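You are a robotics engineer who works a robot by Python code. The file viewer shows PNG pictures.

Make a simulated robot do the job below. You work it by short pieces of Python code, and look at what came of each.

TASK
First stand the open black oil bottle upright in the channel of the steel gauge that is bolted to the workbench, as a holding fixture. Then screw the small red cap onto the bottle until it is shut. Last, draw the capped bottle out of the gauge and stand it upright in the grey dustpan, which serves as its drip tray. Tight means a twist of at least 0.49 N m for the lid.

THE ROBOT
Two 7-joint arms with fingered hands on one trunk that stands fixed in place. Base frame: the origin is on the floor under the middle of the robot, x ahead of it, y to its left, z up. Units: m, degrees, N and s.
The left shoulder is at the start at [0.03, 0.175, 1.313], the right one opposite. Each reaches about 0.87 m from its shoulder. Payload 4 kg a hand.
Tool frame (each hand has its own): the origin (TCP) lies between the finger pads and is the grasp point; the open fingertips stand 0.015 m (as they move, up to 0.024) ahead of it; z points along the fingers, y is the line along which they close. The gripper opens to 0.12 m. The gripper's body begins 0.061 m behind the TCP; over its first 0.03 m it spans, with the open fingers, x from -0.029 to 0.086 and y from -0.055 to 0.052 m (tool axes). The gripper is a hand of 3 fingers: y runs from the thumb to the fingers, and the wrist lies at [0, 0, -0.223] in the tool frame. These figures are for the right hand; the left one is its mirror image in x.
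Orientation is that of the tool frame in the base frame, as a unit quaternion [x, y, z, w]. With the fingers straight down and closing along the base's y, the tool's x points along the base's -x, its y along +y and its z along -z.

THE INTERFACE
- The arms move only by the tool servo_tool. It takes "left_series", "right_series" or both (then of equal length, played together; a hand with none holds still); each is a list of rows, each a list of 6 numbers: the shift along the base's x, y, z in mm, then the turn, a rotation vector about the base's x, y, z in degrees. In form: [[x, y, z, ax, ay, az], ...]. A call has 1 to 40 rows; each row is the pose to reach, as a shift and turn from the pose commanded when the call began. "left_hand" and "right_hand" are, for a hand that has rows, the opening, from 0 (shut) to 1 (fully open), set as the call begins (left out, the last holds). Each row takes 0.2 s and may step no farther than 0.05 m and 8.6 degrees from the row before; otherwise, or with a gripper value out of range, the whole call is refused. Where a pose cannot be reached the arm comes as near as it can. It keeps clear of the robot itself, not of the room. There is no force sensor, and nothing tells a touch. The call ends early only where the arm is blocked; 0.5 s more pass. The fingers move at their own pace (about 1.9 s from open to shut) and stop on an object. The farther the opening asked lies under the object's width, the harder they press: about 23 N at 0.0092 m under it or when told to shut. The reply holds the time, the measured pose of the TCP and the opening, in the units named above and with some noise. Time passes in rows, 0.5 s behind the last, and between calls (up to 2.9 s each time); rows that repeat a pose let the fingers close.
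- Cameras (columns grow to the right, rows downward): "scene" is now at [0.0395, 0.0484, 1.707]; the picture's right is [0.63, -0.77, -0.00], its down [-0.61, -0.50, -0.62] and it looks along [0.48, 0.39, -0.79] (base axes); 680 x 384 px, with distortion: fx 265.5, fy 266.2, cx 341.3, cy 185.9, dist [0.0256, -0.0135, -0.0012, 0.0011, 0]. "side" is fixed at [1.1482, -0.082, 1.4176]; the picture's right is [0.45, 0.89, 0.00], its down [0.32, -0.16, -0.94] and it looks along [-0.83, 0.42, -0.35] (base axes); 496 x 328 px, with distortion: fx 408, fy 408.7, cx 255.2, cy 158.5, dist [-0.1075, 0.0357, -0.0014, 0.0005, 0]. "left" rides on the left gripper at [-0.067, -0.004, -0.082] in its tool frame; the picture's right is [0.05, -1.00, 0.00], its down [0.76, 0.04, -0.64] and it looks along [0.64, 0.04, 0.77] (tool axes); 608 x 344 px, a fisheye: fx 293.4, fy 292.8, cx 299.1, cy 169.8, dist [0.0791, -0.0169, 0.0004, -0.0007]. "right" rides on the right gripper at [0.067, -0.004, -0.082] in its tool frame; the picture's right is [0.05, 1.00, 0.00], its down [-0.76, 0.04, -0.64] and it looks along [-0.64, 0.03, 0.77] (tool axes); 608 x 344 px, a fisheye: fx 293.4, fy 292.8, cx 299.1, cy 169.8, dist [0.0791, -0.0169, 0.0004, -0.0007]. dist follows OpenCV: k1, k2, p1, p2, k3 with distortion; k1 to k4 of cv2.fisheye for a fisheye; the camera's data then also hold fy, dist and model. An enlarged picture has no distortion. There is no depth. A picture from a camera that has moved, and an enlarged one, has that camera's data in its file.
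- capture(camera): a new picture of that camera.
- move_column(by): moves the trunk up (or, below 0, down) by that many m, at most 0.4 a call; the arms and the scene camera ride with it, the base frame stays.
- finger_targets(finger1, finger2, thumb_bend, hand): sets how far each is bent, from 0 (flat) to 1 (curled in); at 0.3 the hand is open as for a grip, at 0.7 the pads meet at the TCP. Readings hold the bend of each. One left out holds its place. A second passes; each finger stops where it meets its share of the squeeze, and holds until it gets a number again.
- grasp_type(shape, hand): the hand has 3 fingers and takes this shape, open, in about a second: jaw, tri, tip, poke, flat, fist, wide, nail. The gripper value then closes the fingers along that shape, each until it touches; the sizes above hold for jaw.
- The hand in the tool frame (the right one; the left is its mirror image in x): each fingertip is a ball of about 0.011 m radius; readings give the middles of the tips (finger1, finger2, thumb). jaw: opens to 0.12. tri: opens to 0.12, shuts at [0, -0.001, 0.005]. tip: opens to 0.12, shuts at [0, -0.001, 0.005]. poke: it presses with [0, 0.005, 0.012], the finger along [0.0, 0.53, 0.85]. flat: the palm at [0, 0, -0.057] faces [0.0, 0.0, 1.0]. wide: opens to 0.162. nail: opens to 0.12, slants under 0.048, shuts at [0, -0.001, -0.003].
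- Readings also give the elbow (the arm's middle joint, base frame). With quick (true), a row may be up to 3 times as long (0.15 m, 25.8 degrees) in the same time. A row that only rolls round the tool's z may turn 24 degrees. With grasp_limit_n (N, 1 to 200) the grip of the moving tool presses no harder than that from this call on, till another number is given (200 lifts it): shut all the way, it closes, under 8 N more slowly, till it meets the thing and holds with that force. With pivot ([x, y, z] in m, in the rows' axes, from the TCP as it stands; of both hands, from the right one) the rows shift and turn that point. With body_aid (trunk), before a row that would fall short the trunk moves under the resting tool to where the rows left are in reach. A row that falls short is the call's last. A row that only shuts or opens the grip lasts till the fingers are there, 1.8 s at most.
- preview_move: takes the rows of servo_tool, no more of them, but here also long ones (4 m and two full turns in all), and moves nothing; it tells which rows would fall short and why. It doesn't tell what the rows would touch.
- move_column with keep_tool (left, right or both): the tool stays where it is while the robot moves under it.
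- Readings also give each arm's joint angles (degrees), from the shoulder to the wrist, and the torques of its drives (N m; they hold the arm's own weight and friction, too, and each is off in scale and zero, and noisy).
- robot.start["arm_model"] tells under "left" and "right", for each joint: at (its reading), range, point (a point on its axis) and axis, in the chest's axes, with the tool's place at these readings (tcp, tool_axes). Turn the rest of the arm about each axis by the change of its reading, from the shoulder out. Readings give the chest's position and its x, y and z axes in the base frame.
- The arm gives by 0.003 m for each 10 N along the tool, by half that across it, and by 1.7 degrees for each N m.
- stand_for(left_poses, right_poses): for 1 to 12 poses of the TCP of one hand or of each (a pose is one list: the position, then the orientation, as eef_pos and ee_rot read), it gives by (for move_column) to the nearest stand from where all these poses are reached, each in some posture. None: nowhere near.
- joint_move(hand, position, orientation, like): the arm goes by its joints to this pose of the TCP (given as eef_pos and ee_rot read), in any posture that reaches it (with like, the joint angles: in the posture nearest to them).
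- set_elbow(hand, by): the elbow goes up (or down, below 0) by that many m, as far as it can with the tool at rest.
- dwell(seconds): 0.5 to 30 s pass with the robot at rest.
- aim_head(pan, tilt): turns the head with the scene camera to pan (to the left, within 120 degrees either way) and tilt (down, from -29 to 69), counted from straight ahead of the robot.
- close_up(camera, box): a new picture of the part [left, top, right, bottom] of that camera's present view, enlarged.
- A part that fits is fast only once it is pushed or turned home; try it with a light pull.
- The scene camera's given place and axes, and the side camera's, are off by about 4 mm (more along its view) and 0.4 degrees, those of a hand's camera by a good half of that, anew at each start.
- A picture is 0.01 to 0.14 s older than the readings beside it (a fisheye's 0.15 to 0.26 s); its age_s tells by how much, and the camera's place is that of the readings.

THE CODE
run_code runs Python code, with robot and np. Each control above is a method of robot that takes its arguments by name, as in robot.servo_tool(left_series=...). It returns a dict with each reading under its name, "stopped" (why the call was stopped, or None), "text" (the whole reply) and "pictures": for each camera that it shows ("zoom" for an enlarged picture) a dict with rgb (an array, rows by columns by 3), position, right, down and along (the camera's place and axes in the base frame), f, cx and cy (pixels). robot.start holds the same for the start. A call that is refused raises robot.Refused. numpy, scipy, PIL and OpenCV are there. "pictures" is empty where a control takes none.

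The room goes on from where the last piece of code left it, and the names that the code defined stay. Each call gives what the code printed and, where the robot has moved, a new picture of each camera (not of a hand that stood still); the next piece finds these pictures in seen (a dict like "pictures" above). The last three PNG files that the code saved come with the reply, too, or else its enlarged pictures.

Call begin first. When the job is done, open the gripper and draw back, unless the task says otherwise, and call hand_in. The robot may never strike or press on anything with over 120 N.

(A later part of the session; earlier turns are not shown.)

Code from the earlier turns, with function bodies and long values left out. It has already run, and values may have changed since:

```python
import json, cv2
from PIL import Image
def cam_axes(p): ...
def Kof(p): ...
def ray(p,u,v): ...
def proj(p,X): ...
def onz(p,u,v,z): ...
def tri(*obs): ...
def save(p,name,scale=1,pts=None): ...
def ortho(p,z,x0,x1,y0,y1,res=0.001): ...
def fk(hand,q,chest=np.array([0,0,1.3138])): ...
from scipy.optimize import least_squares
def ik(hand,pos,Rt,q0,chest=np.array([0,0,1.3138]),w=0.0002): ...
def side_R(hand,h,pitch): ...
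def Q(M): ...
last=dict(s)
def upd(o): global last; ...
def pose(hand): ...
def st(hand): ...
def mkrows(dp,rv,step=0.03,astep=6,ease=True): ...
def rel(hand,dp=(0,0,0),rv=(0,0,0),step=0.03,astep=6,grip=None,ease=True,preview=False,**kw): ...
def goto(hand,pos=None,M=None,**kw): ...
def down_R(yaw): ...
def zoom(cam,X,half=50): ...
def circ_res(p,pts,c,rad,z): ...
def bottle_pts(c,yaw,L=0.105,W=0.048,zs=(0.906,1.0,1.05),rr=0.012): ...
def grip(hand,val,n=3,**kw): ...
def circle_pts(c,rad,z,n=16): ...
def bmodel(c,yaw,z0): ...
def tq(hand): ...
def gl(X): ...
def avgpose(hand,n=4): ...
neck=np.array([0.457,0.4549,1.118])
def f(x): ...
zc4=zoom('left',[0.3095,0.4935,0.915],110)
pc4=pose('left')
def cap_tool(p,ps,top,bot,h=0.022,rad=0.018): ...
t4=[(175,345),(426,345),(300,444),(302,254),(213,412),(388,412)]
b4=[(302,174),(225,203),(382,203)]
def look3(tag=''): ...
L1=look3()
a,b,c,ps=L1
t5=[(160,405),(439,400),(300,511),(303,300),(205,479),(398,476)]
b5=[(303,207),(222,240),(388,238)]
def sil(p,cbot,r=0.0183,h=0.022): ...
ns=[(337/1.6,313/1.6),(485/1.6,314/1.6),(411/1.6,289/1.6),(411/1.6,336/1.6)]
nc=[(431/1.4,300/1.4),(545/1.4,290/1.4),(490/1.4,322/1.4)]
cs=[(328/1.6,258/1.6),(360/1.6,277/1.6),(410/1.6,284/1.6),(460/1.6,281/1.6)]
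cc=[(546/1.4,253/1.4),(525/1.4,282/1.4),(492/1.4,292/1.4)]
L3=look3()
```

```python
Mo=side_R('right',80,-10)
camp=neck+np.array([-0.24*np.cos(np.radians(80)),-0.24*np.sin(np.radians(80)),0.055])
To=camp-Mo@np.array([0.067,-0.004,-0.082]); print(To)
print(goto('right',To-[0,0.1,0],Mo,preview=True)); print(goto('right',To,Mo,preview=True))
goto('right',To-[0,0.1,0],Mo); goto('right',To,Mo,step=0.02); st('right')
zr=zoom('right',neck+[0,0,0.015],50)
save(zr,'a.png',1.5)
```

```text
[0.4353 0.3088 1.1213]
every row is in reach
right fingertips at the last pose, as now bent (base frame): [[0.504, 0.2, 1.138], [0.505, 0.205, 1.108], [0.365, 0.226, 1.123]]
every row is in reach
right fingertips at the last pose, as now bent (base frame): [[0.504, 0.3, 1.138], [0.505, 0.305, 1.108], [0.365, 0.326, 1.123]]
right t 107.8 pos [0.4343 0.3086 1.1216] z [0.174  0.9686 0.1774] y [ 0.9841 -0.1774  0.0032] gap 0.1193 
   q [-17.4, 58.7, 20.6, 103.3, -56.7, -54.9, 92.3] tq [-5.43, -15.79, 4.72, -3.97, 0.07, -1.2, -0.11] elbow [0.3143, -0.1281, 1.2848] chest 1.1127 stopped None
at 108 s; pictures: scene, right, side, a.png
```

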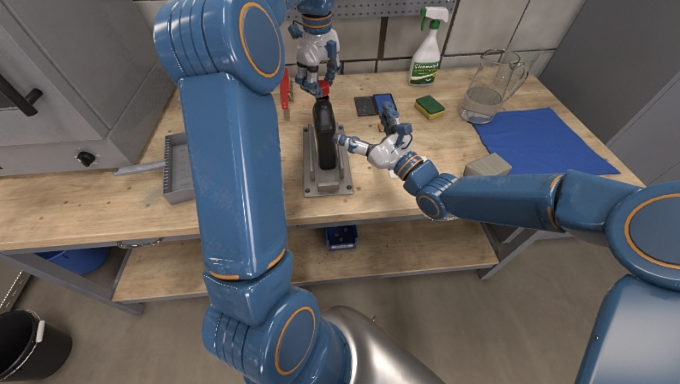

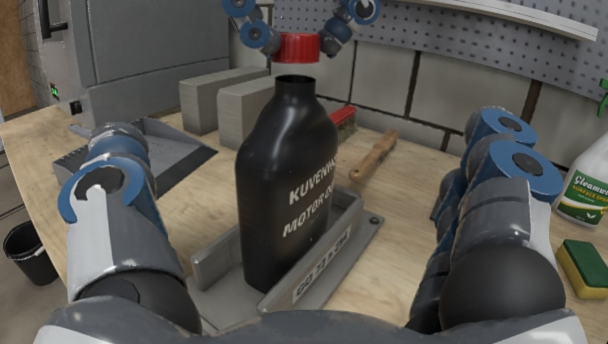

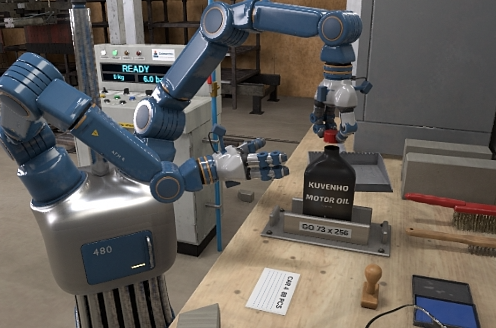

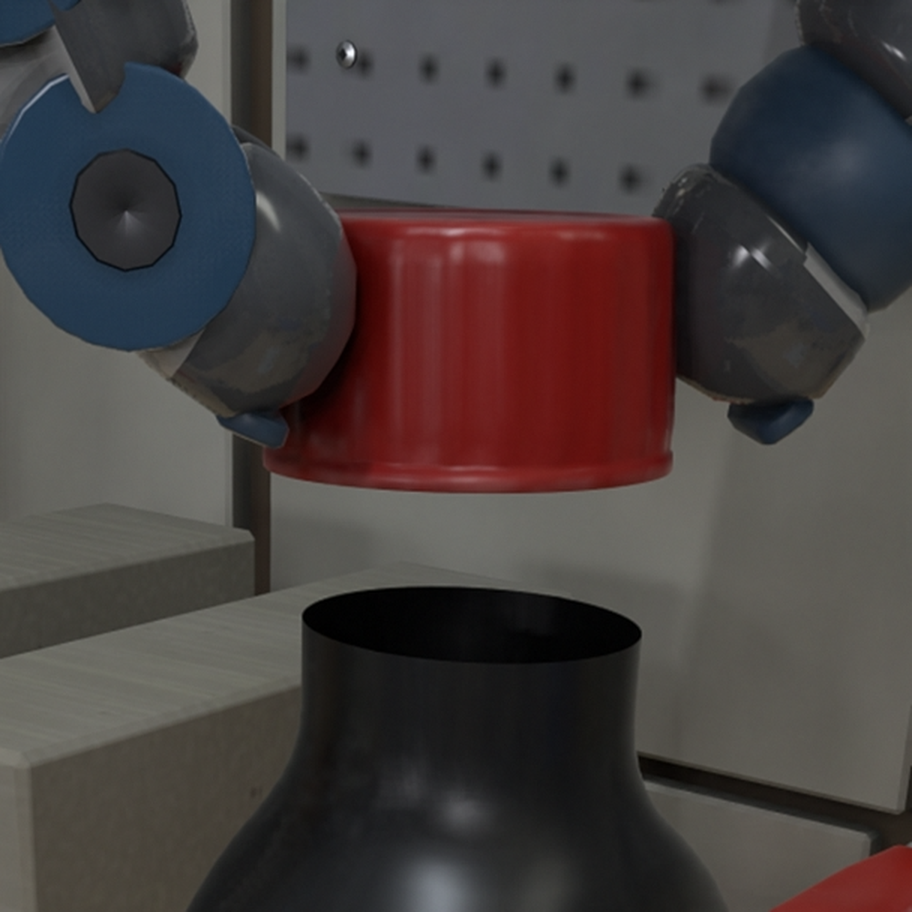

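```python
from scipy.ndimage import map_coordinates, gaussian_filter
def redmask(p):
    im=gaussian_filter(p['rgb'].astype(float),(0.7,0.7,0)); return (im[...,0]-0.5*(im[...,1]+im[...,2]))/(im.sum(2)+20)
def lower_edge(p,cols,v0,v1,thr=0.15):
    m=redmask(p); out=[]
    for u in cols:
        col=m[v0:v1,u]; idx=np.where(col>thr)[0]
        if len(idx)==0 or idx[-1]+1>=len(col): continue
        i=idx[-1]; out.append((u,v0+i+(col[i]-thr)/(col[i]-col[i+1])))
    return out
def side_edge(p,rows,u0,u1,sgn,thr=0.15):
    m=redmask(p); out=[]
    for v in rows:
        r_=m[v,u0:u1]; idx=np.where(r_>thr)[0]
        if len(idx)==0: continue
        i=idx[-1] if sgn>0 else idx[0]; j=i+sgn
        if j<0 or j>=len(r_): continue
        out.append((u0+i+sgn*(r_[i]-thr)/(r_[i]-r_[j]),v))
    return out
def circ3(c,n,rad,N=240):
    n=n/np.linalg.norm(n); e1=np.cross([0,1,0],n); e1/=np.linalg.norm(e1); e2=np.cross(n,e1)
    a=np.linspace(0,2*np.pi,N); return c+rad*(np.outer(np.cos(a),e1)+np.outer(np.sin(a),e2))
def pdist(P,pts):
    pts=np.array(pts,float); A=P[:-1];B=P[1:];D=B-A
    t=np.clip(((pts[:,None]-A)*D).sum(2)/(D*D).sum(1),0,1); 
    d=pts[:,None]-(A+t[...,None]*D); dd=np.linalg.norm(d,axis=2); i=dd.argmin(1); k=np.arange(len(pts))
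    return dd[k,i]*np.sign(D[i,0]*d[k,i,1]-D[i,1]*d[k,i,0])
def crop(p,box,sc,name,gain=1,pts=None):
    im=np.clip(p['rgb'][box[1]:box[3],box[0]:box[2]].astype(float)*gain,0,255).astype(np.uint8)
    im=cv2.resize(im,None,fx=sc,fy=sc,interpolation=cv2.INTER_CUBIC)
    if pts is not None:
        for u,v in pts: cv2.circle(im,(int(round((u-box[0]+0.5)*sc-0.5)),int(round((v-box[1]+0.5)*sc-0.5))),1,(0,255,0),-1)
    Image.fromarray(im).save(name)
def dark_top(p,cols,v0,v1,thr):
    g=gaussian_filter(p['rgb'].astype(float).mean(2),0.7); out=[]
    for u in cols:
        col=g[v0:v1,u]; idx=np.where(col<thr)[0]
        if len(idx)==0 or idx[0]==0: continue
        i=idx[0]; out.append((u,v0+i-(thr-col[i])/(col[i-1]-col[i])))
    return out
def dark_side(p,rows,u0,u1,sgn,thr):
    g=gaussian_filter(p['rgb'].astype(float).mean(2),0.7); out=[]
    for v in rows:
        r_=g[v,u0:u1]; idx=np.where(r_<thr)[0]; i=idx[-1] if sgn>0 else idx[0]; j=i+sgn
        out.append((u0+i+sgn*(thr-r_[i])/(r_[j]-r_[i]),v))
    return out
a,b,c,ps=L3
Rc=lower_edge(zr,range(180,447,6),295,345)+side_edge(zr,[307,309],165,200,-1)+side_edge(zr,[309,311],430,460,1)
Rn=dark_top(zr,range(204,426,6),380,440,48)+dark_side(zr,[411],190,220,-1,48)+dark_side(zr,[423],410,440,1,48)+[(472/1.5,662.5/1.5)]
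Sc=lower_edge(b,range(211,292,3),140,178)+side_edge(b,[152],195,220,-1)
Sn=dark_top(b,range(214,303,3),176,205,55)+dark_side(b,[195],200,225,-1,55)+dark_side(b,[196],295,312,1,55)+[(413/1.6,337/1.6)]
Cc=lower_edge(c,range(354,390,2),160,205)+side_edge(c,[170],380,400,1)
crop(zr,(160,280,470,460),3,'a.png',1.3,Rc+Rn);crop(b,(190,80,330,230),6,'b.png',1.3,Sc+Sn);crop(c,(290,90,410,245),6,'c.png',1.5,Cc)
```

```text
at 108 s; pictures: a.png, b.png, c.png
```

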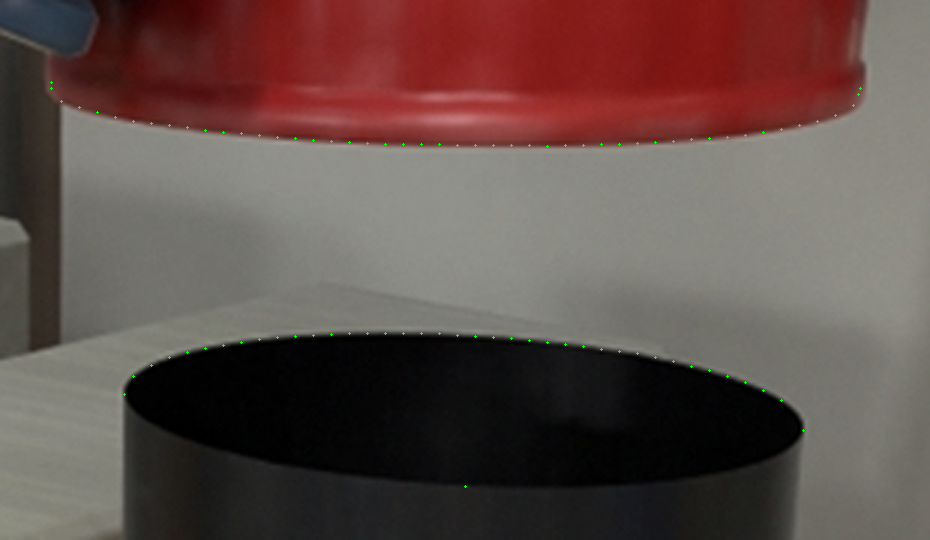

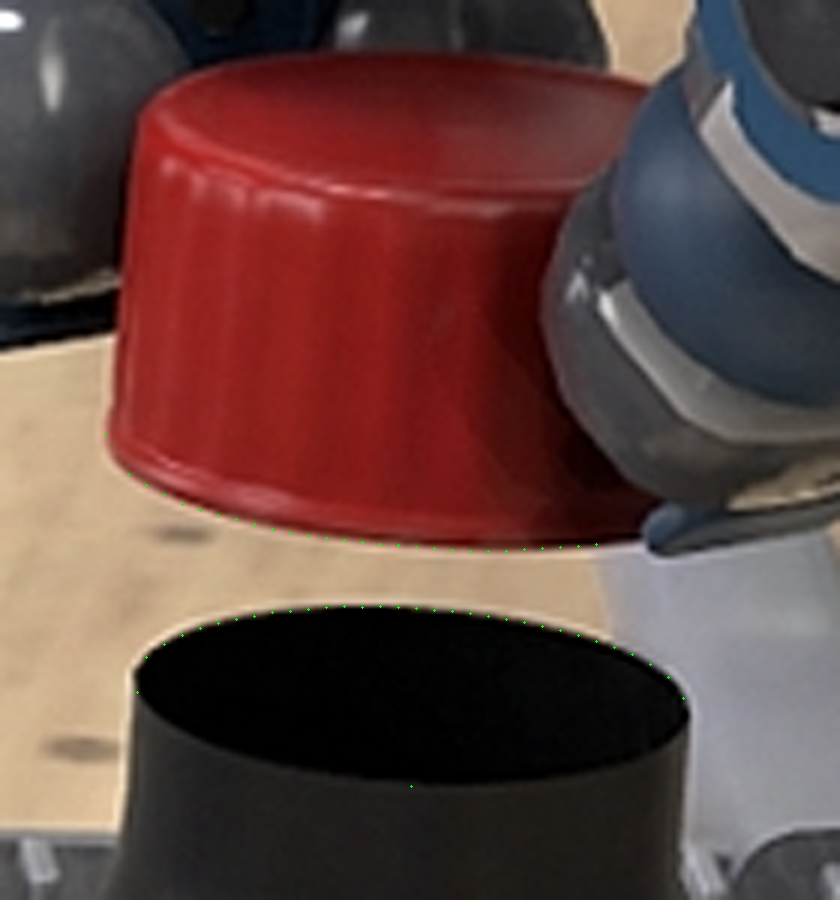

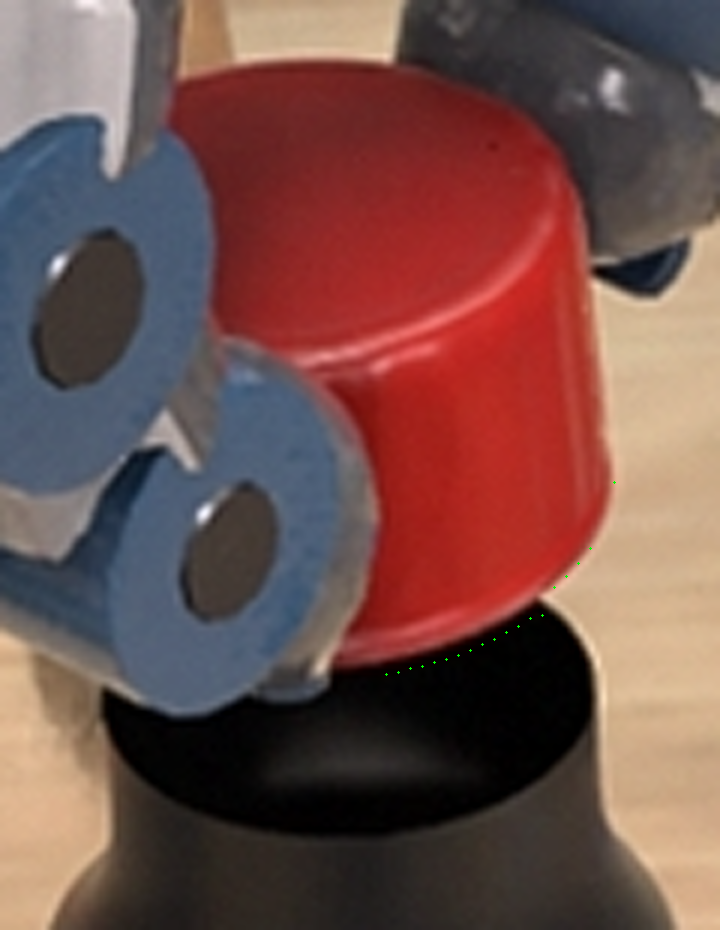

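```python
Cn=[(290+103/6,90+712/6),(290+595/6,90+685/6),(290+350/6,90+836/6),(290+170/6,90+795/6),(290+520/6,90+785/6),(290+560/6,90+620/6)]
Cn=[(u-0.5,v-0.5) for u,v in Cn]
Cc=[(290+u/6-0.5,90+v/6-0.5) for u,v in [(612,478),(600,530),(560,578),(500,622),(420,655),(350,667)]]
def neckfit(p,pts,rad=None):
    # neck centre shifted across the view only
    al=neck-np.array(p['position']); al/=np.linalg.norm(al); e1=np.cross(al,[0,0,1]); e1/=np.linalg.norm(e1); e2=np.cross(e1,al)
    o=least_squares(lambda x:pdist(proj(p,circ3(neck+x[0]*e1+x[1]*e2,np.array([0,0,1.]),x[2])),pts),[0,0,0.0165],x_scale=0.001)
    return neck+o.x[0]*e1+o.x[1]*e2,o.x[2],np.sqrt((o.fun**2).mean())
def bestneck(p,pts):
    al=neck-np.array(p['position']); al/=np.linalg.norm(al); e1=np.cross(al,[0,0,1]); e1/=np.linalg.norm(e1); e2=np.cross(e1,al)
    best=None
    for i in [-4,0,4]:
        for j in [-6,-3,0,3,6]:
            o=least_squares(lambda x:pdist(proj(p,circ3(neck+x[0]*e1+x[1]*e2,np.array([0,0,1.]),x[2])),pts),[i*1e-3,j*1e-3,0.0165],x_scale=0.001)
            if best is None or o.cost<best.cost: best=o
    o=best; return neck+o.x[0]*e1+o.x[1]*e2,o.x[2],np.sqrt((o.fun**2).mean())
NR=bestneck(zr,Rn);NS=bestneck(b,Sn);NC=bestneck(c,Cn);print(NR,NS,NC,sep='\n')
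def capfit(obs,rad=None,z0=0.016):
    def f(x):
        rr=x[5] if rad is None else rad
        return np.concatenate([pdist(proj(p,circ3(n+x[:3],np.array([x[3],x[4],1]),rr)),pts) for p,n,pts in obs]+[[(x[5]-0.0187)*100]])
    o=least_squares(f,[0,0,z0,0,0,0.0187],x_scale=[1e-3]*3+[0.02,0.02,1e-3]); 
    print('offset mm',o.x[:3]*1000,'tilt deg (top leans to x,y)',np.degrees(o.x[3:5]),'r',o.x[5],'rms px',np.sqrt((o.fun**2).mean())); return o.x
capfit([(zr,NR[0],Rc),(b,NS[0],Sc),(c,NC[0],Cc)]);capfit([(zr,NR[0],Rc),(b,NS[0],Sc)])
```

```text
(array([0.459 , 0.455 , 1.1201]), np.float64(0.016972507116992115), np.float64(0.22954653821663656))
(array([0.459 , 0.4578, 1.1187]), np.float64(0.016925630026054433), np.float64(0.10129509630435411))
(array([0.4609, 0.4552, 1.1225]), np.float64(0.016745362323139532), np.float64(0.3414902509810037))
offset mm [-1.1557  0.4273 14.8953] tilt deg (top leans to x,y) [-1.978   2.1518] r 0.019620948380419022 rms px 0.3373834997764956
offset mm [-1.1311  0.6066 14.8724] tilt deg (top leans to x,y) [-1.9751  2.1308] r 0.019631976426090773 rms px 0.33363444363352446
at 108 s; pictures: none, as the robot has not moved
```

```python
rel('left',[0.00115,-0.00045,0],[2.15,1.98,0],step=0.003,astep=1.5,pivot=[-0.0015,0,-0.02]); robot.dwell(seconds=0.5); st('left')
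RB=None
def box_of(cam,X,half):
    p=robot.capture(camera=cam)['pictures'][cam]
    u,v=proj(p,X)[0]; H,W=p['rgb'].shape[:2]
    u=min(max(u,half),W-half); v=min(max(v,half),H-half)
    return [int(u-half),int(v-half),int(u+half),int(v+half)]
RB=box_of('right',neck+[0,0,0.015],50); SB=box_of('side',neck+[0,0,0.012],27)
def meas(z0,show=True,renew=True):
    global NR,NS
    r_=robot.close_up(camera='right',box=RB)['pictures']['zoom']; s_=robot.close_up(camera='side',box=SB)['pictures']['zoom']
    if renew:
        Rn=dark_top(r_,range(210,420,6),380,440,48)+dark_side(r_,[411],185,220,-1,48)+dark_side(r_,[423],410,445,1,48)
        Sn=dark_top(s_,range(216,300,3),178,205,55)+dark_side(s_,[195],200,225,-1,55)+dark_side(s_,[196],295,312,1,55)
        NR=bestneck(r_,Rn);NS=bestneck(s_,Sn); print(NR,NS)
    m=redmask(r_)>0.15; rows=np.where(m[:,300])[0]; vb=rows.max(); cols=np.where(m[vb-30:vb-8,150:480].any(0))[0]+150
    Rc=lower_edge(r_,range(cols.min()+3,cols.max()-2,5),vb-45,vb+8)
    m=redmask(s_)>0.15; rows=np.where(m[:215,255])[0]; vb=rows.max(); cols=np.where(m[vb-22:vb-8,190:300].any(0))[0]+190
    Sc=lower_edge(s_,range(cols.min()+2,285,3),vb-30,vb+6)
    x=capfit([(r_,NR[0],Rc),(s_,NS[0],Sc)],rad=0.0196,z0=z0)
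    if show: crop(r_,(60,100,560,560),2,'a.png',1.3,Rc);crop(s_,(150,50,370,260),4,'b.png',1.3,Sc)
    return x
x=meas(0.015)
```

```text
left t 108.9 pos [0.4627 0.4558 1.1533] z [-0.0366  0.0341 -0.9987] y [-0.9993  0.0107  0.0369] gap 0.0313 
   q [14.0, 23.6, -10.7, 64.2, -16.7, 85.6, 156.5] tq [-4.79, -19.51, 1.46, -3.96, -0.08, -0.05, -0.02] elbow [0.1877, 0.3176, 1.3712] chest 1.1127 stopped None
Traceback (most recent call last):
  File "code35", line 24, in <module>
    x=meas(0.015)
  File "code35", line 14, in meas
    Rn=dark_top(r_,range(210,420,6),380,440,48)+dark_side(r_,[411],185,220,-1,48)+dark_side(r_,[423],410,445,1,48)
                                                ~~~~~~~~~^^^^^^^^^^^^^^^^^^^^^^^^
  File "code33", line 45, in dark_side
    r_=g[v,u0:u1]; idx=np.where(r_<thr)[0]; i=idx[-1] if sgn>0 else idx[0]; j=i+sgn
                                                                    ~~~^^^
IndexError: index 0 is out of bounds for axis 0 with size 0
at 109 s; pictures: scene, side, 184_zoom.png, 185_zoom.png
```

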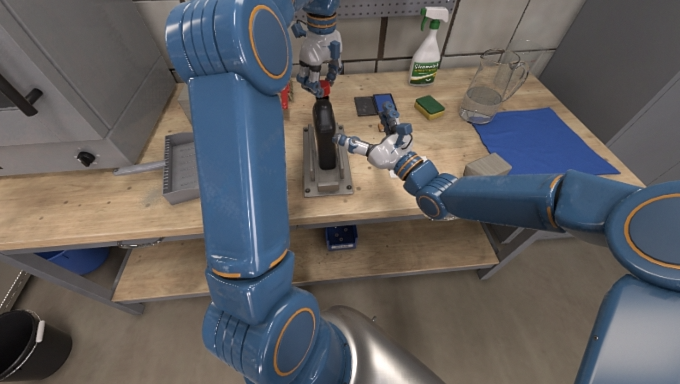

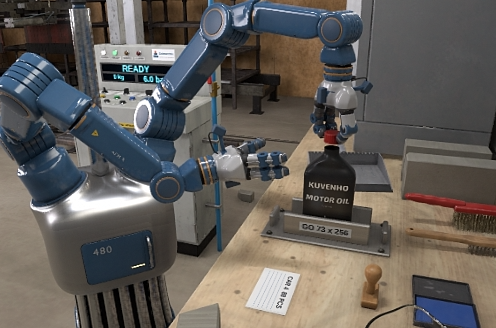

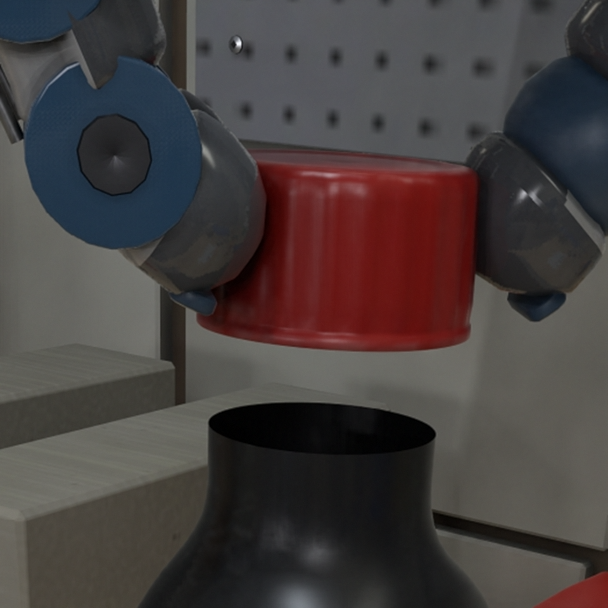

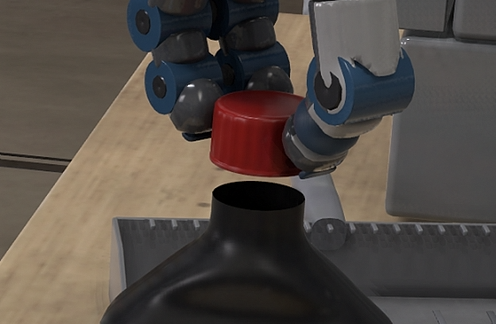

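```python
r_=robot.close_up(camera='right',box=RB)['pictures']['zoom']; s_=robot.close_up(camera='side',box=SB)['pictures']['zoom']
Rn=dark_top(r_,range(214,433,6),390,445,48)+dark_side(r_,[423],195,230,-1,48)+dark_side(r_,[435],420,450,1,48)+[(323,453.5)]
Sn=dark_top(s_,range(215,302,3),178,205,55)+dark_side(s_,[193],200,225,-1,55)+dark_side(s_,[197],295,312,1,55)+[(258,210.5)]
def meas(z0,show=True):
    r_=robot.close_up(camera='right',box=RB)['pictures']['zoom']; s_=robot.close_up(camera='side',box=SB)['pictures']['zoom']
    NR=bestneck(r_,Rn);NS=bestneck(s_,Sn)
    m=redmask(r_)>0.15; rows=np.where(m[:,320])[0]; vb=rows.max(); cols=np.where(m[vb-36:vb-8,150:500].any(0))[0]+150
    Rc=lower_edge(r_,range(cols.min()+2,cols.max()-1,5),vb-45,vb+8)
    m=redmask(s_)>0.15; rows=np.where(m[:215,255])[0]; vb=rows.max(); cols=np.where(m[vb-22:vb-8,190:300].any(0))[0]+190
    Sc=lower_edge(s_,range(cols.min()+2,285,3),vb-30,vb+6)
    x=capfit([(r_,NR[0],Rc),(s_,NS[0],Sc)],rad=0.0196,z0=z0)
    if show: crop(r_,(60,100,580,560),2,'a.png',1.3,Rc+Rn);crop(s_,(150,50,370,260),4,'b.png',1.3,Sc+Sn)
    return x
x=meas(0.015)
```

```text
offset mm [ 0.6403 -0.2088 14.3052] tilt deg (top leans to x,y) [0.3335 0.7501] r 0.0187 rms px 0.31811950312112514
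at 109 s; pictures: a.png, b.png
```

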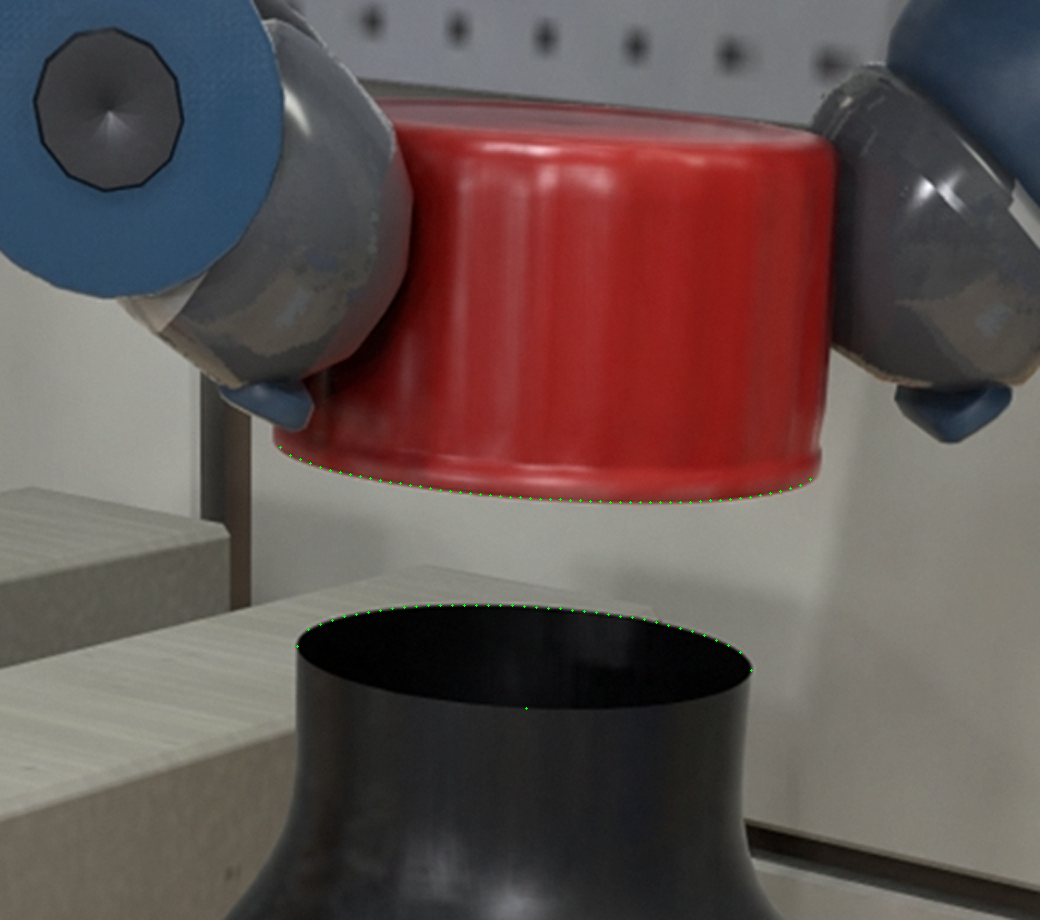

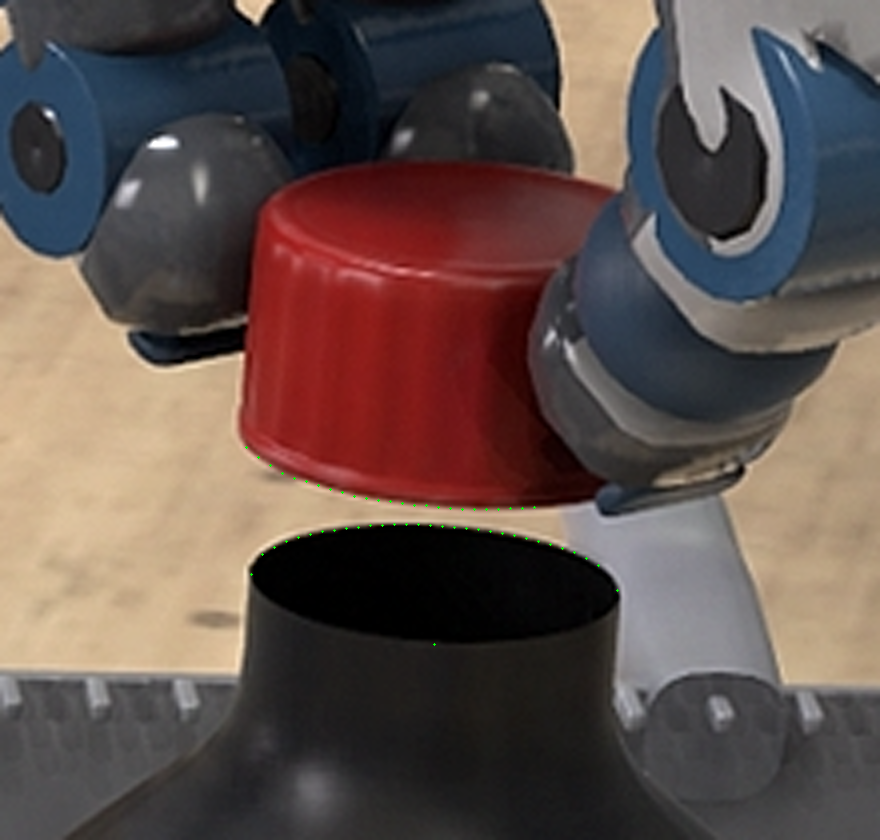

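```python
rel('left',[-0.0005,0.0001,-0.0015]); print(pose('left')[0],tq('left')); x=meas(0.013,False)
for i in range(4):
    zprev=x[2]
    rel('left',[0,0,-0.0015]); print(pose('left')[0],tq('left'),last['left_finger_gap']); x=meas(x[2]-0.001)
    if tq('left')[1]>-15.5: break
```

```text
[0.4611 0.4576 1.1528] [ -4.83 -19.45   1.22  -3.91  -0.06  -0.08   0.06]
offset mm [-0.3817 -1.6338 13.8286] tilt deg (top leans to x,y) [0.832  1.7239] r 0.0187 rms px 1.2575487098593514
[0.462  0.4566 1.1511] [ -4.9  -19.1    1.3   -3.88  -0.07  -0.08   0.06] 0.0313
offset mm [-0.0291 -4.87   12.2328] tilt deg (top leans to x,y) [1.677  5.4823] r 0.0187 rms px 2.2835751898759913
[0.4611 0.4558 1.1485] [ -4.98 -20.06   1.38  -3.92  -0.08  -0.02   0.05] 0.0313
offset mm [ 0.2581 -1.8555 10.6179] tilt deg (top leans to x,y) [0.4878 2.8729] r 0.0187 rms px 1.9807771552083533
[0.4627 0.4566 1.1474] [ -5.8  -20.1    1.6   -4.    -0.16  -0.1    0.05] 0.0313
offset mm [-0.2592  0.2418  8.2217] tilt deg (top leans to x,y) [0.8168 1.5278] r 0.0187 rms px 1.1333714190113022
[0.4614 0.4562 1.1462] [ -4.83 -19.53   1.26  -4.13  -0.02   0.02  -0.04] 0.0314
offset mm [-0.3591  1.2592  6.1347] tilt deg (top leans to x,y) [-0.0635 -1.1934] r 0.0187 rms px 0.681155132749118
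at 112 s; pictures: scene, left, side, a.png, b.png
```

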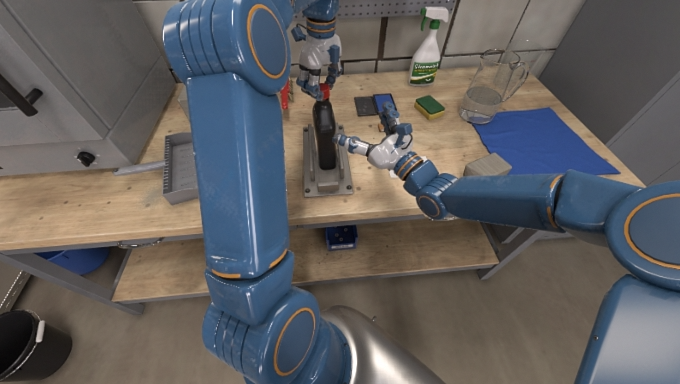

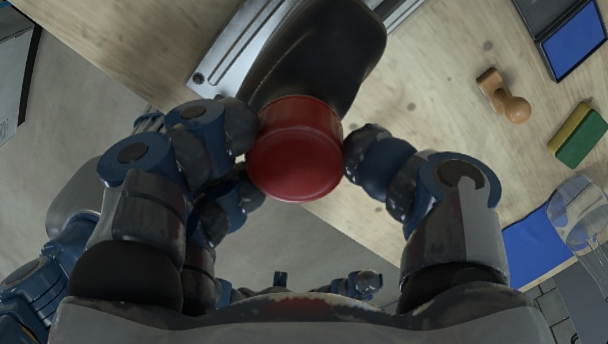

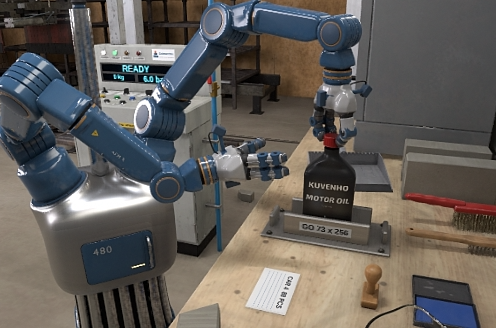

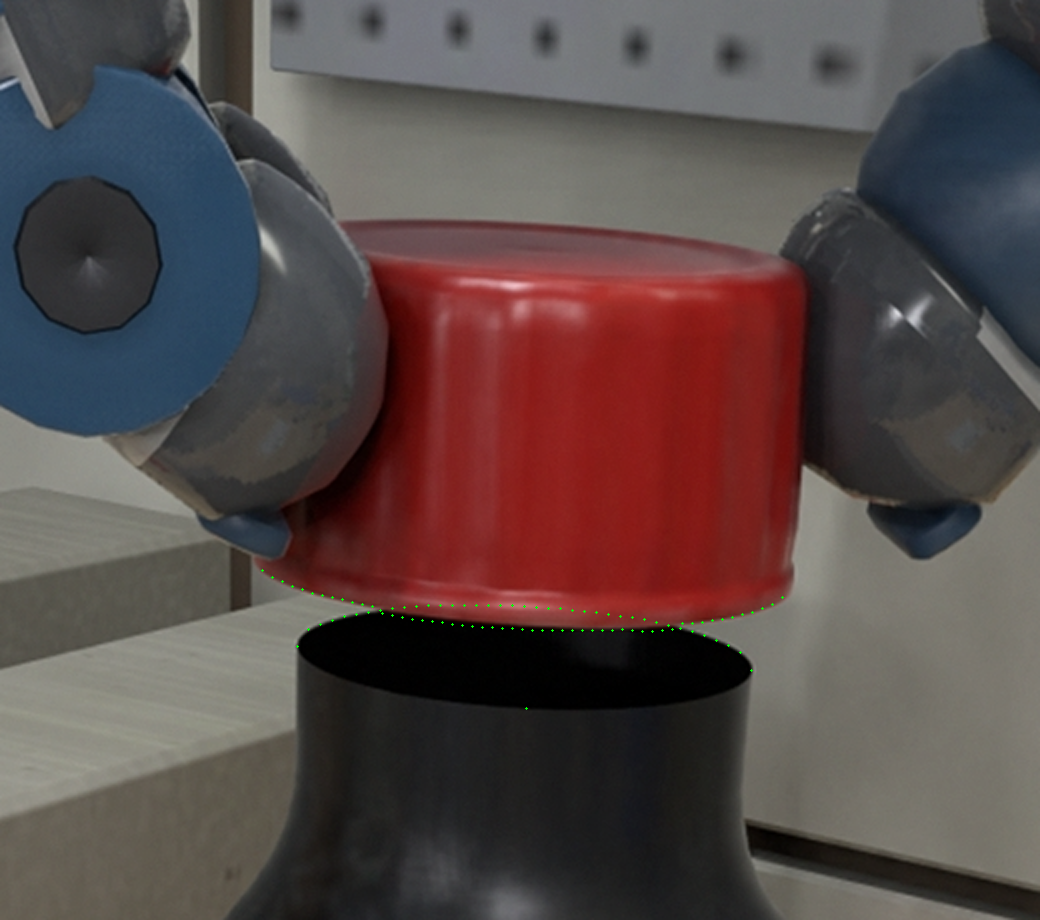

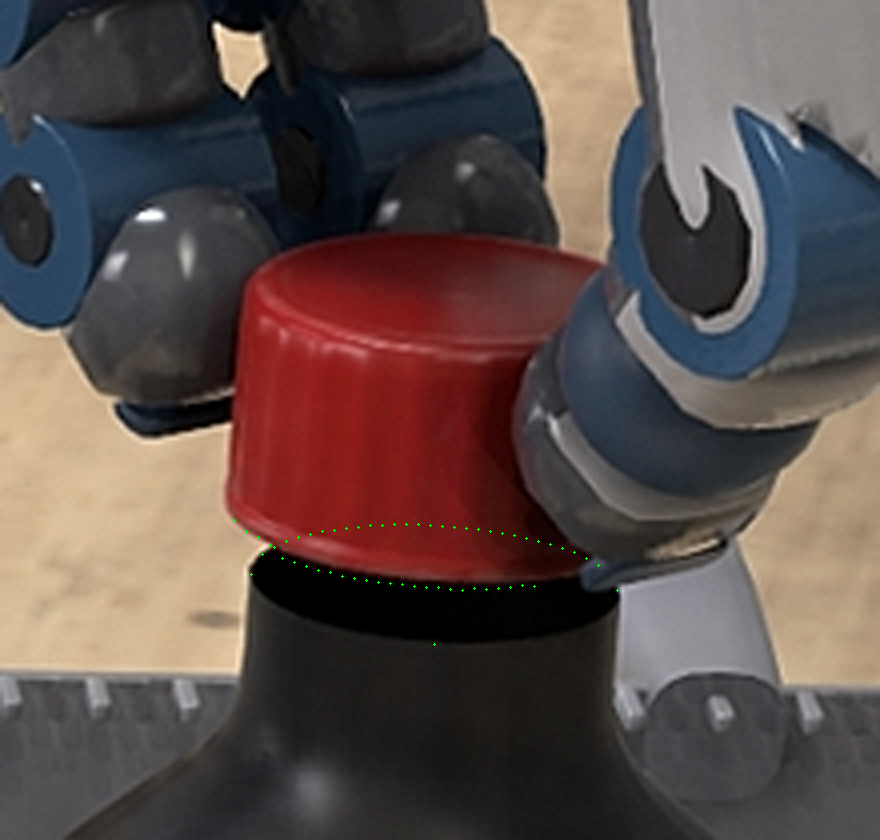

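```python
def capz(show=False):
    r_=robot.close_up(camera='right',box=RB)['pictures']['zoom']
    m=redmask(r_)>0.2; rows=np.where(m[:,320])[0]; vb=rows.max(); cols=np.where(m[vb-36:vb-8,150:500].any(0))[0]+150
    if show: crop(r_,(0,60,608,608),1.5,'a.png',1.3)
    return vb,rows.min(),cols.min(),cols.max()
print(capz())
for i in range(10):
    rel('left',[0,0,-0.0015]); print(pose('left')[0],tq('left'),last['left_finger_gap'],capz(True))
    if tq('left')[1]>-16.8: break
save(robot.close_up(camera='side',box=SB)['pictures']['zoom'],'b.png',1.6)
```

```text
(np.int64(414), np.int64(234), np.int64(191), np.int64(454))
[0.4624 0.4566 1.1436] [ -5.07 -19.42   1.41  -3.87  -0.08  -0.11   0.06] 0.0314 (np.int64(411), np.int64(232), np.int64(191), np.int64(453))
[0.4609 0.4565 1.1414] [ -5.41 -20.18   1.52  -3.9   -0.16  -0.12   0.08] 0.0314 (np.int64(430), np.int64(251), np.int64(195), np.int64(454))
[0.4612 0.4561 1.142 ] [ -4.94 -19.22   1.45  -3.76  -0.06  -0.06   0.06] 0.0313 (np.int64(435), np.int64(255), np.int64(197), np.int64(456))
[0.4611 0.4562 1.1404] [ -4.96 -19.74   1.45  -3.85  -0.08  -0.08   0.03] 0.0313 (np.int64(448), np.int64(246), np.int64(199), np.int64(455))
[0.4612 0.4562 1.1379] [ -4.98 -19.06   1.32  -3.9   -0.07  -0.08   0.03] 0.0313 (np.int64(455), np.int64(277), np.int64(197), np.int64(452))
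[0.4618 0.456  1.1366] [ -5.82 -20.98   1.61  -4.27  -0.34  -0.33   0.05] 0.0313 (np.int64(473), np.int64(297), np.int64(201), np.int64(452))
[0.462  0.4559 1.1364] [ -5.46 -18.74   1.82  -4.39  -0.05  -0.29   0.03] 0.0313 (np.int64(482), np.int64(279), np.int64(202), np.int64(452))
[0.4615 0.456  1.1362] [ -4.26 -17.77   1.13  -3.33  -0.17   0.31   0.04] 0.0308 (np.int64(481), np.int64(278), np.int64(200), np.int64(449))
[0.4619 0.457  1.1343] [ -4.05 -16.45   0.98  -2.7    0.07   0.06   0.03] 0.0315 (np.int64(481), np.int64(277), np.int64(201), np.int64(448))
at 117 s; pictures: scene, left, side, a.png, b.png
```

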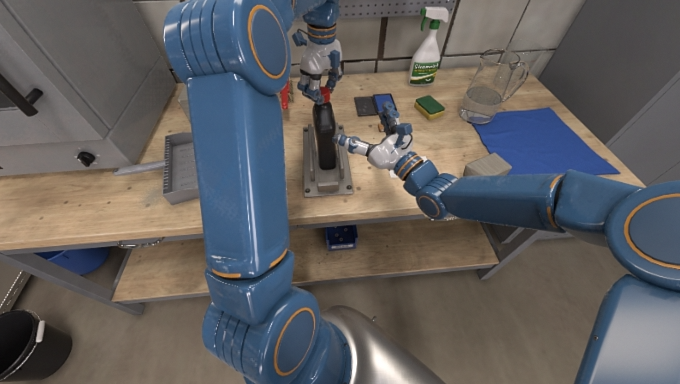

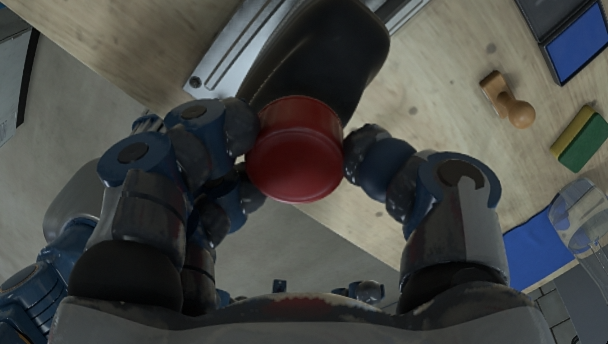

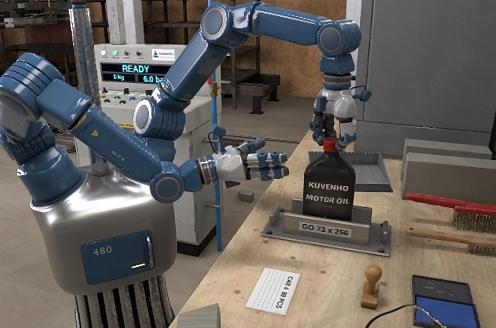

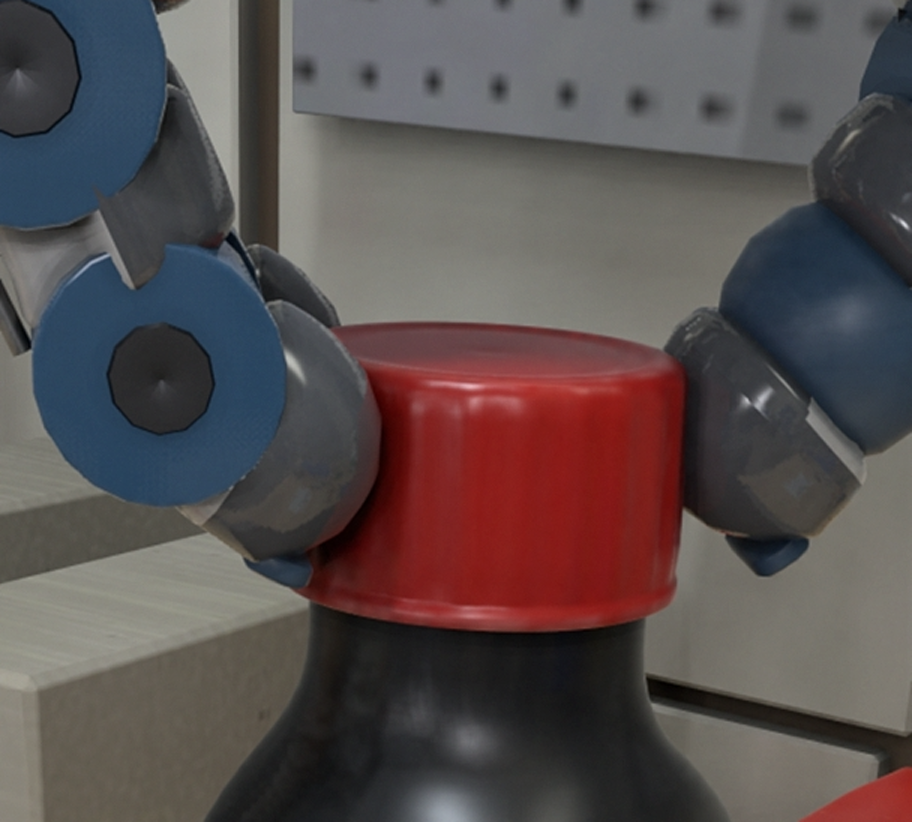

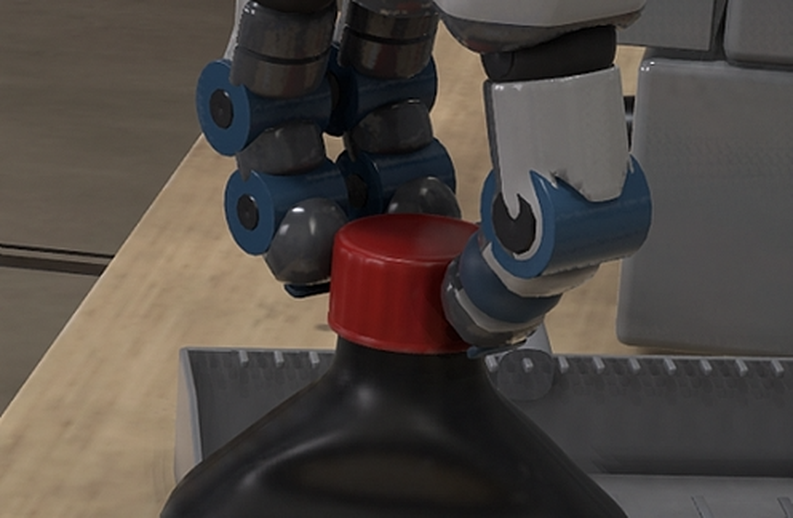

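```python
capT=np.array([0,0.0015,0.02])
def turn(deg,dz=0.0,astep=5):
    p,M=pose('left'); pv=M@capT
    o=rel('left',[0,0,dz],[0,0,-deg],astep=astep,ease=False,pivot=pv.tolist())
    p,M=pose('left'); 
    yaw=np.degrees(np.arctan2(-M[1,0],-M[0,0]))
    print('yaw %.1f'%yaw,'cap',p+M@capT,'tq',tq('left'),'gap',last['left_finger_gap'],'j7',last['left_joint angles'][6],o['stopped'])
    return o
for i in range(3):
    turn(30,-0.0002); print(capz(True))
zsc=zoom('scene',[0.4625,0.458,1.02],60); save(zsc,'b.png',1.4)
```

```text
yaw 59.7 cap [0.4594 0.4562 1.1142] tq [ -3.22 -15.7    1.33  -2.99  -0.09   0.18  -0.12] gap 0.0319 j7 129.0 None
(np.int64(486), np.int64(281), np.int64(193), np.int64(444))
yaw 29.5 cap [0.458  0.4555 1.1146] tq [ -2.85 -16.19   1.38  -3.51  -0.39  -0.44  -0.08] gap 0.0319 j7 99.7 None
(np.int64(487), np.int64(282), np.int64(183), np.int64(425))
yaw -0.2 cap [0.4585 0.4566 1.1132] tq [ -4.04 -18.19   2.58  -3.36  -0.09  -0.37  -0.05] gap 0.0319 j7 71.1 None
Traceback (most recent call last):
  File "code39", line 11, in <module>
    turn(30,-0.0002); print(capz(True))
                            ~~~~^^^^^^
  File "code38", line 4, in capz
    m=redmask(r_)>0.2; rows=np.where(m[:,320])[0]; vb=rows.max(); cols=np.where(m[vb-36:vb-8,150:500].any(0))[0]+150
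                                                      ~~~~~~~~^^
ValueError: zero-size array to reduction operation maximum which has no identity
at 122 s; pictures: scene, left, side, a.png
```

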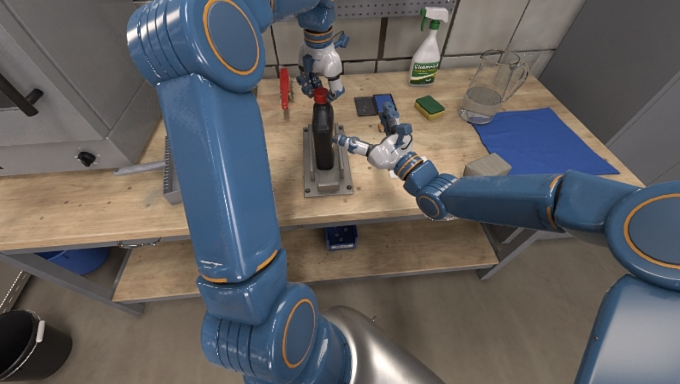

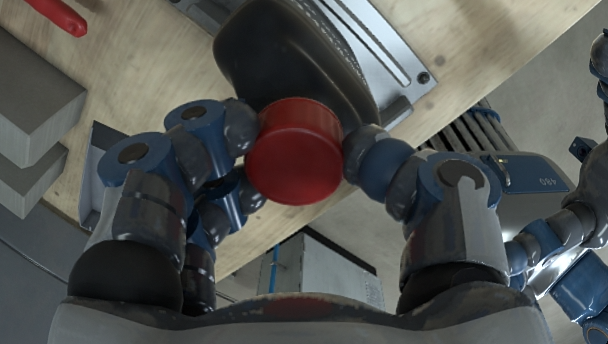

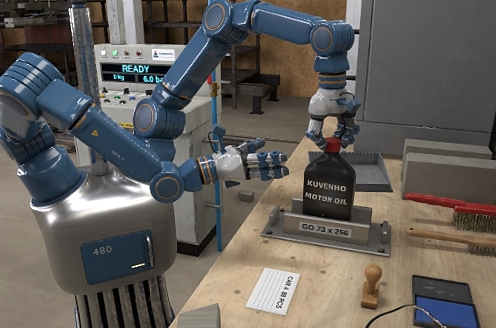

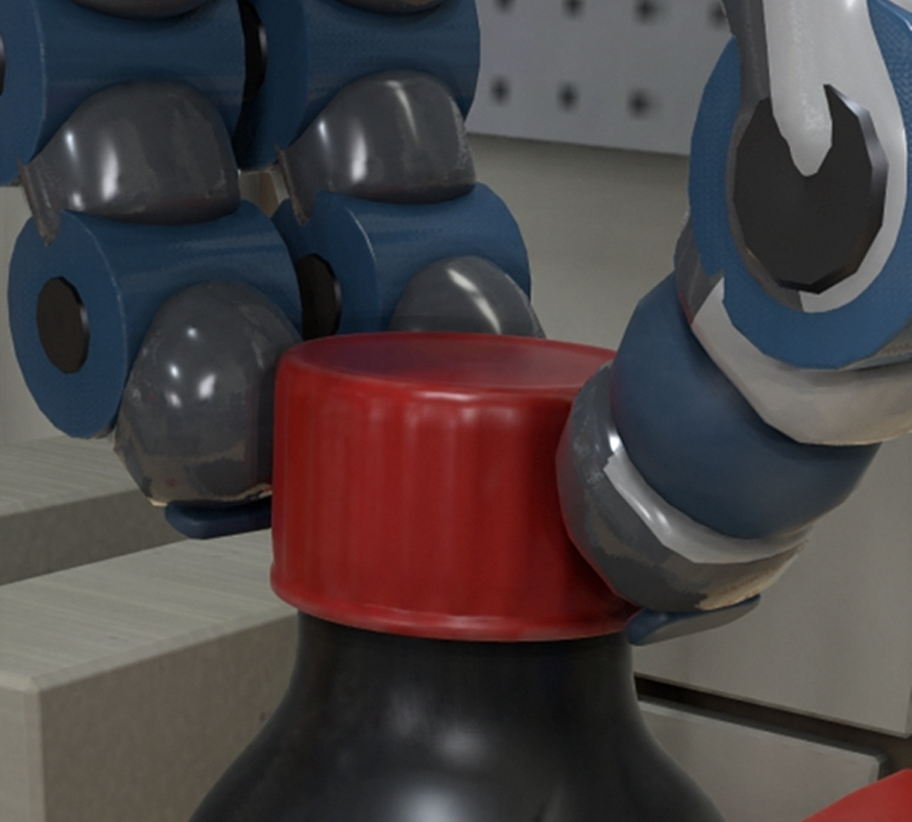

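```python
def shot():
    r_=robot.close_up(camera='right',box=RB)['pictures']['zoom']; crop(r_,(0,60,608,608),1.3,'a.png',1.3)
    zsc=zoom('scene',[0.4625,0.458,1.02],60); save(zsc,'b.png',1.3)
    save(robot.close_up(camera='side',box=SB)['pictures']['zoom'],'c.png',1.4)
for i in range(4):
    turn(22.5,-0.0002)
    if tq('left')[6]<-0.3: break
shot()
```

```text
yaw -22.9 cap [0.458  0.457  1.1126] tq [ -3.51 -17.11   2.16  -2.91  -0.04  -0.39  -0.05] gap 0.0319 j7 48.2 None
yaw -45.1 cap [0.4581 0.4567 1.1125] tq [ -4.61 -17.27   2.59  -3.49   0.06  -0.18  -0.06] gap 0.0319 j7 25.5 None
yaw -67.9 cap [0.4577 0.4571 1.1133] tq [ -4.31 -18.49   2.52  -3.5    0.32  -0.52  -0.08] gap 0.032 j7 2.8 None
yaw -90.2 cap [0.4574 0.4576 1.1127] tq [ -5.35 -17.83   2.84  -3.2    0.21  -0.09  -0.05] gap 0.032 j7 -19.4 None
at 127 s; pictures: scene, left, side, a.png, b.png, c.png
```

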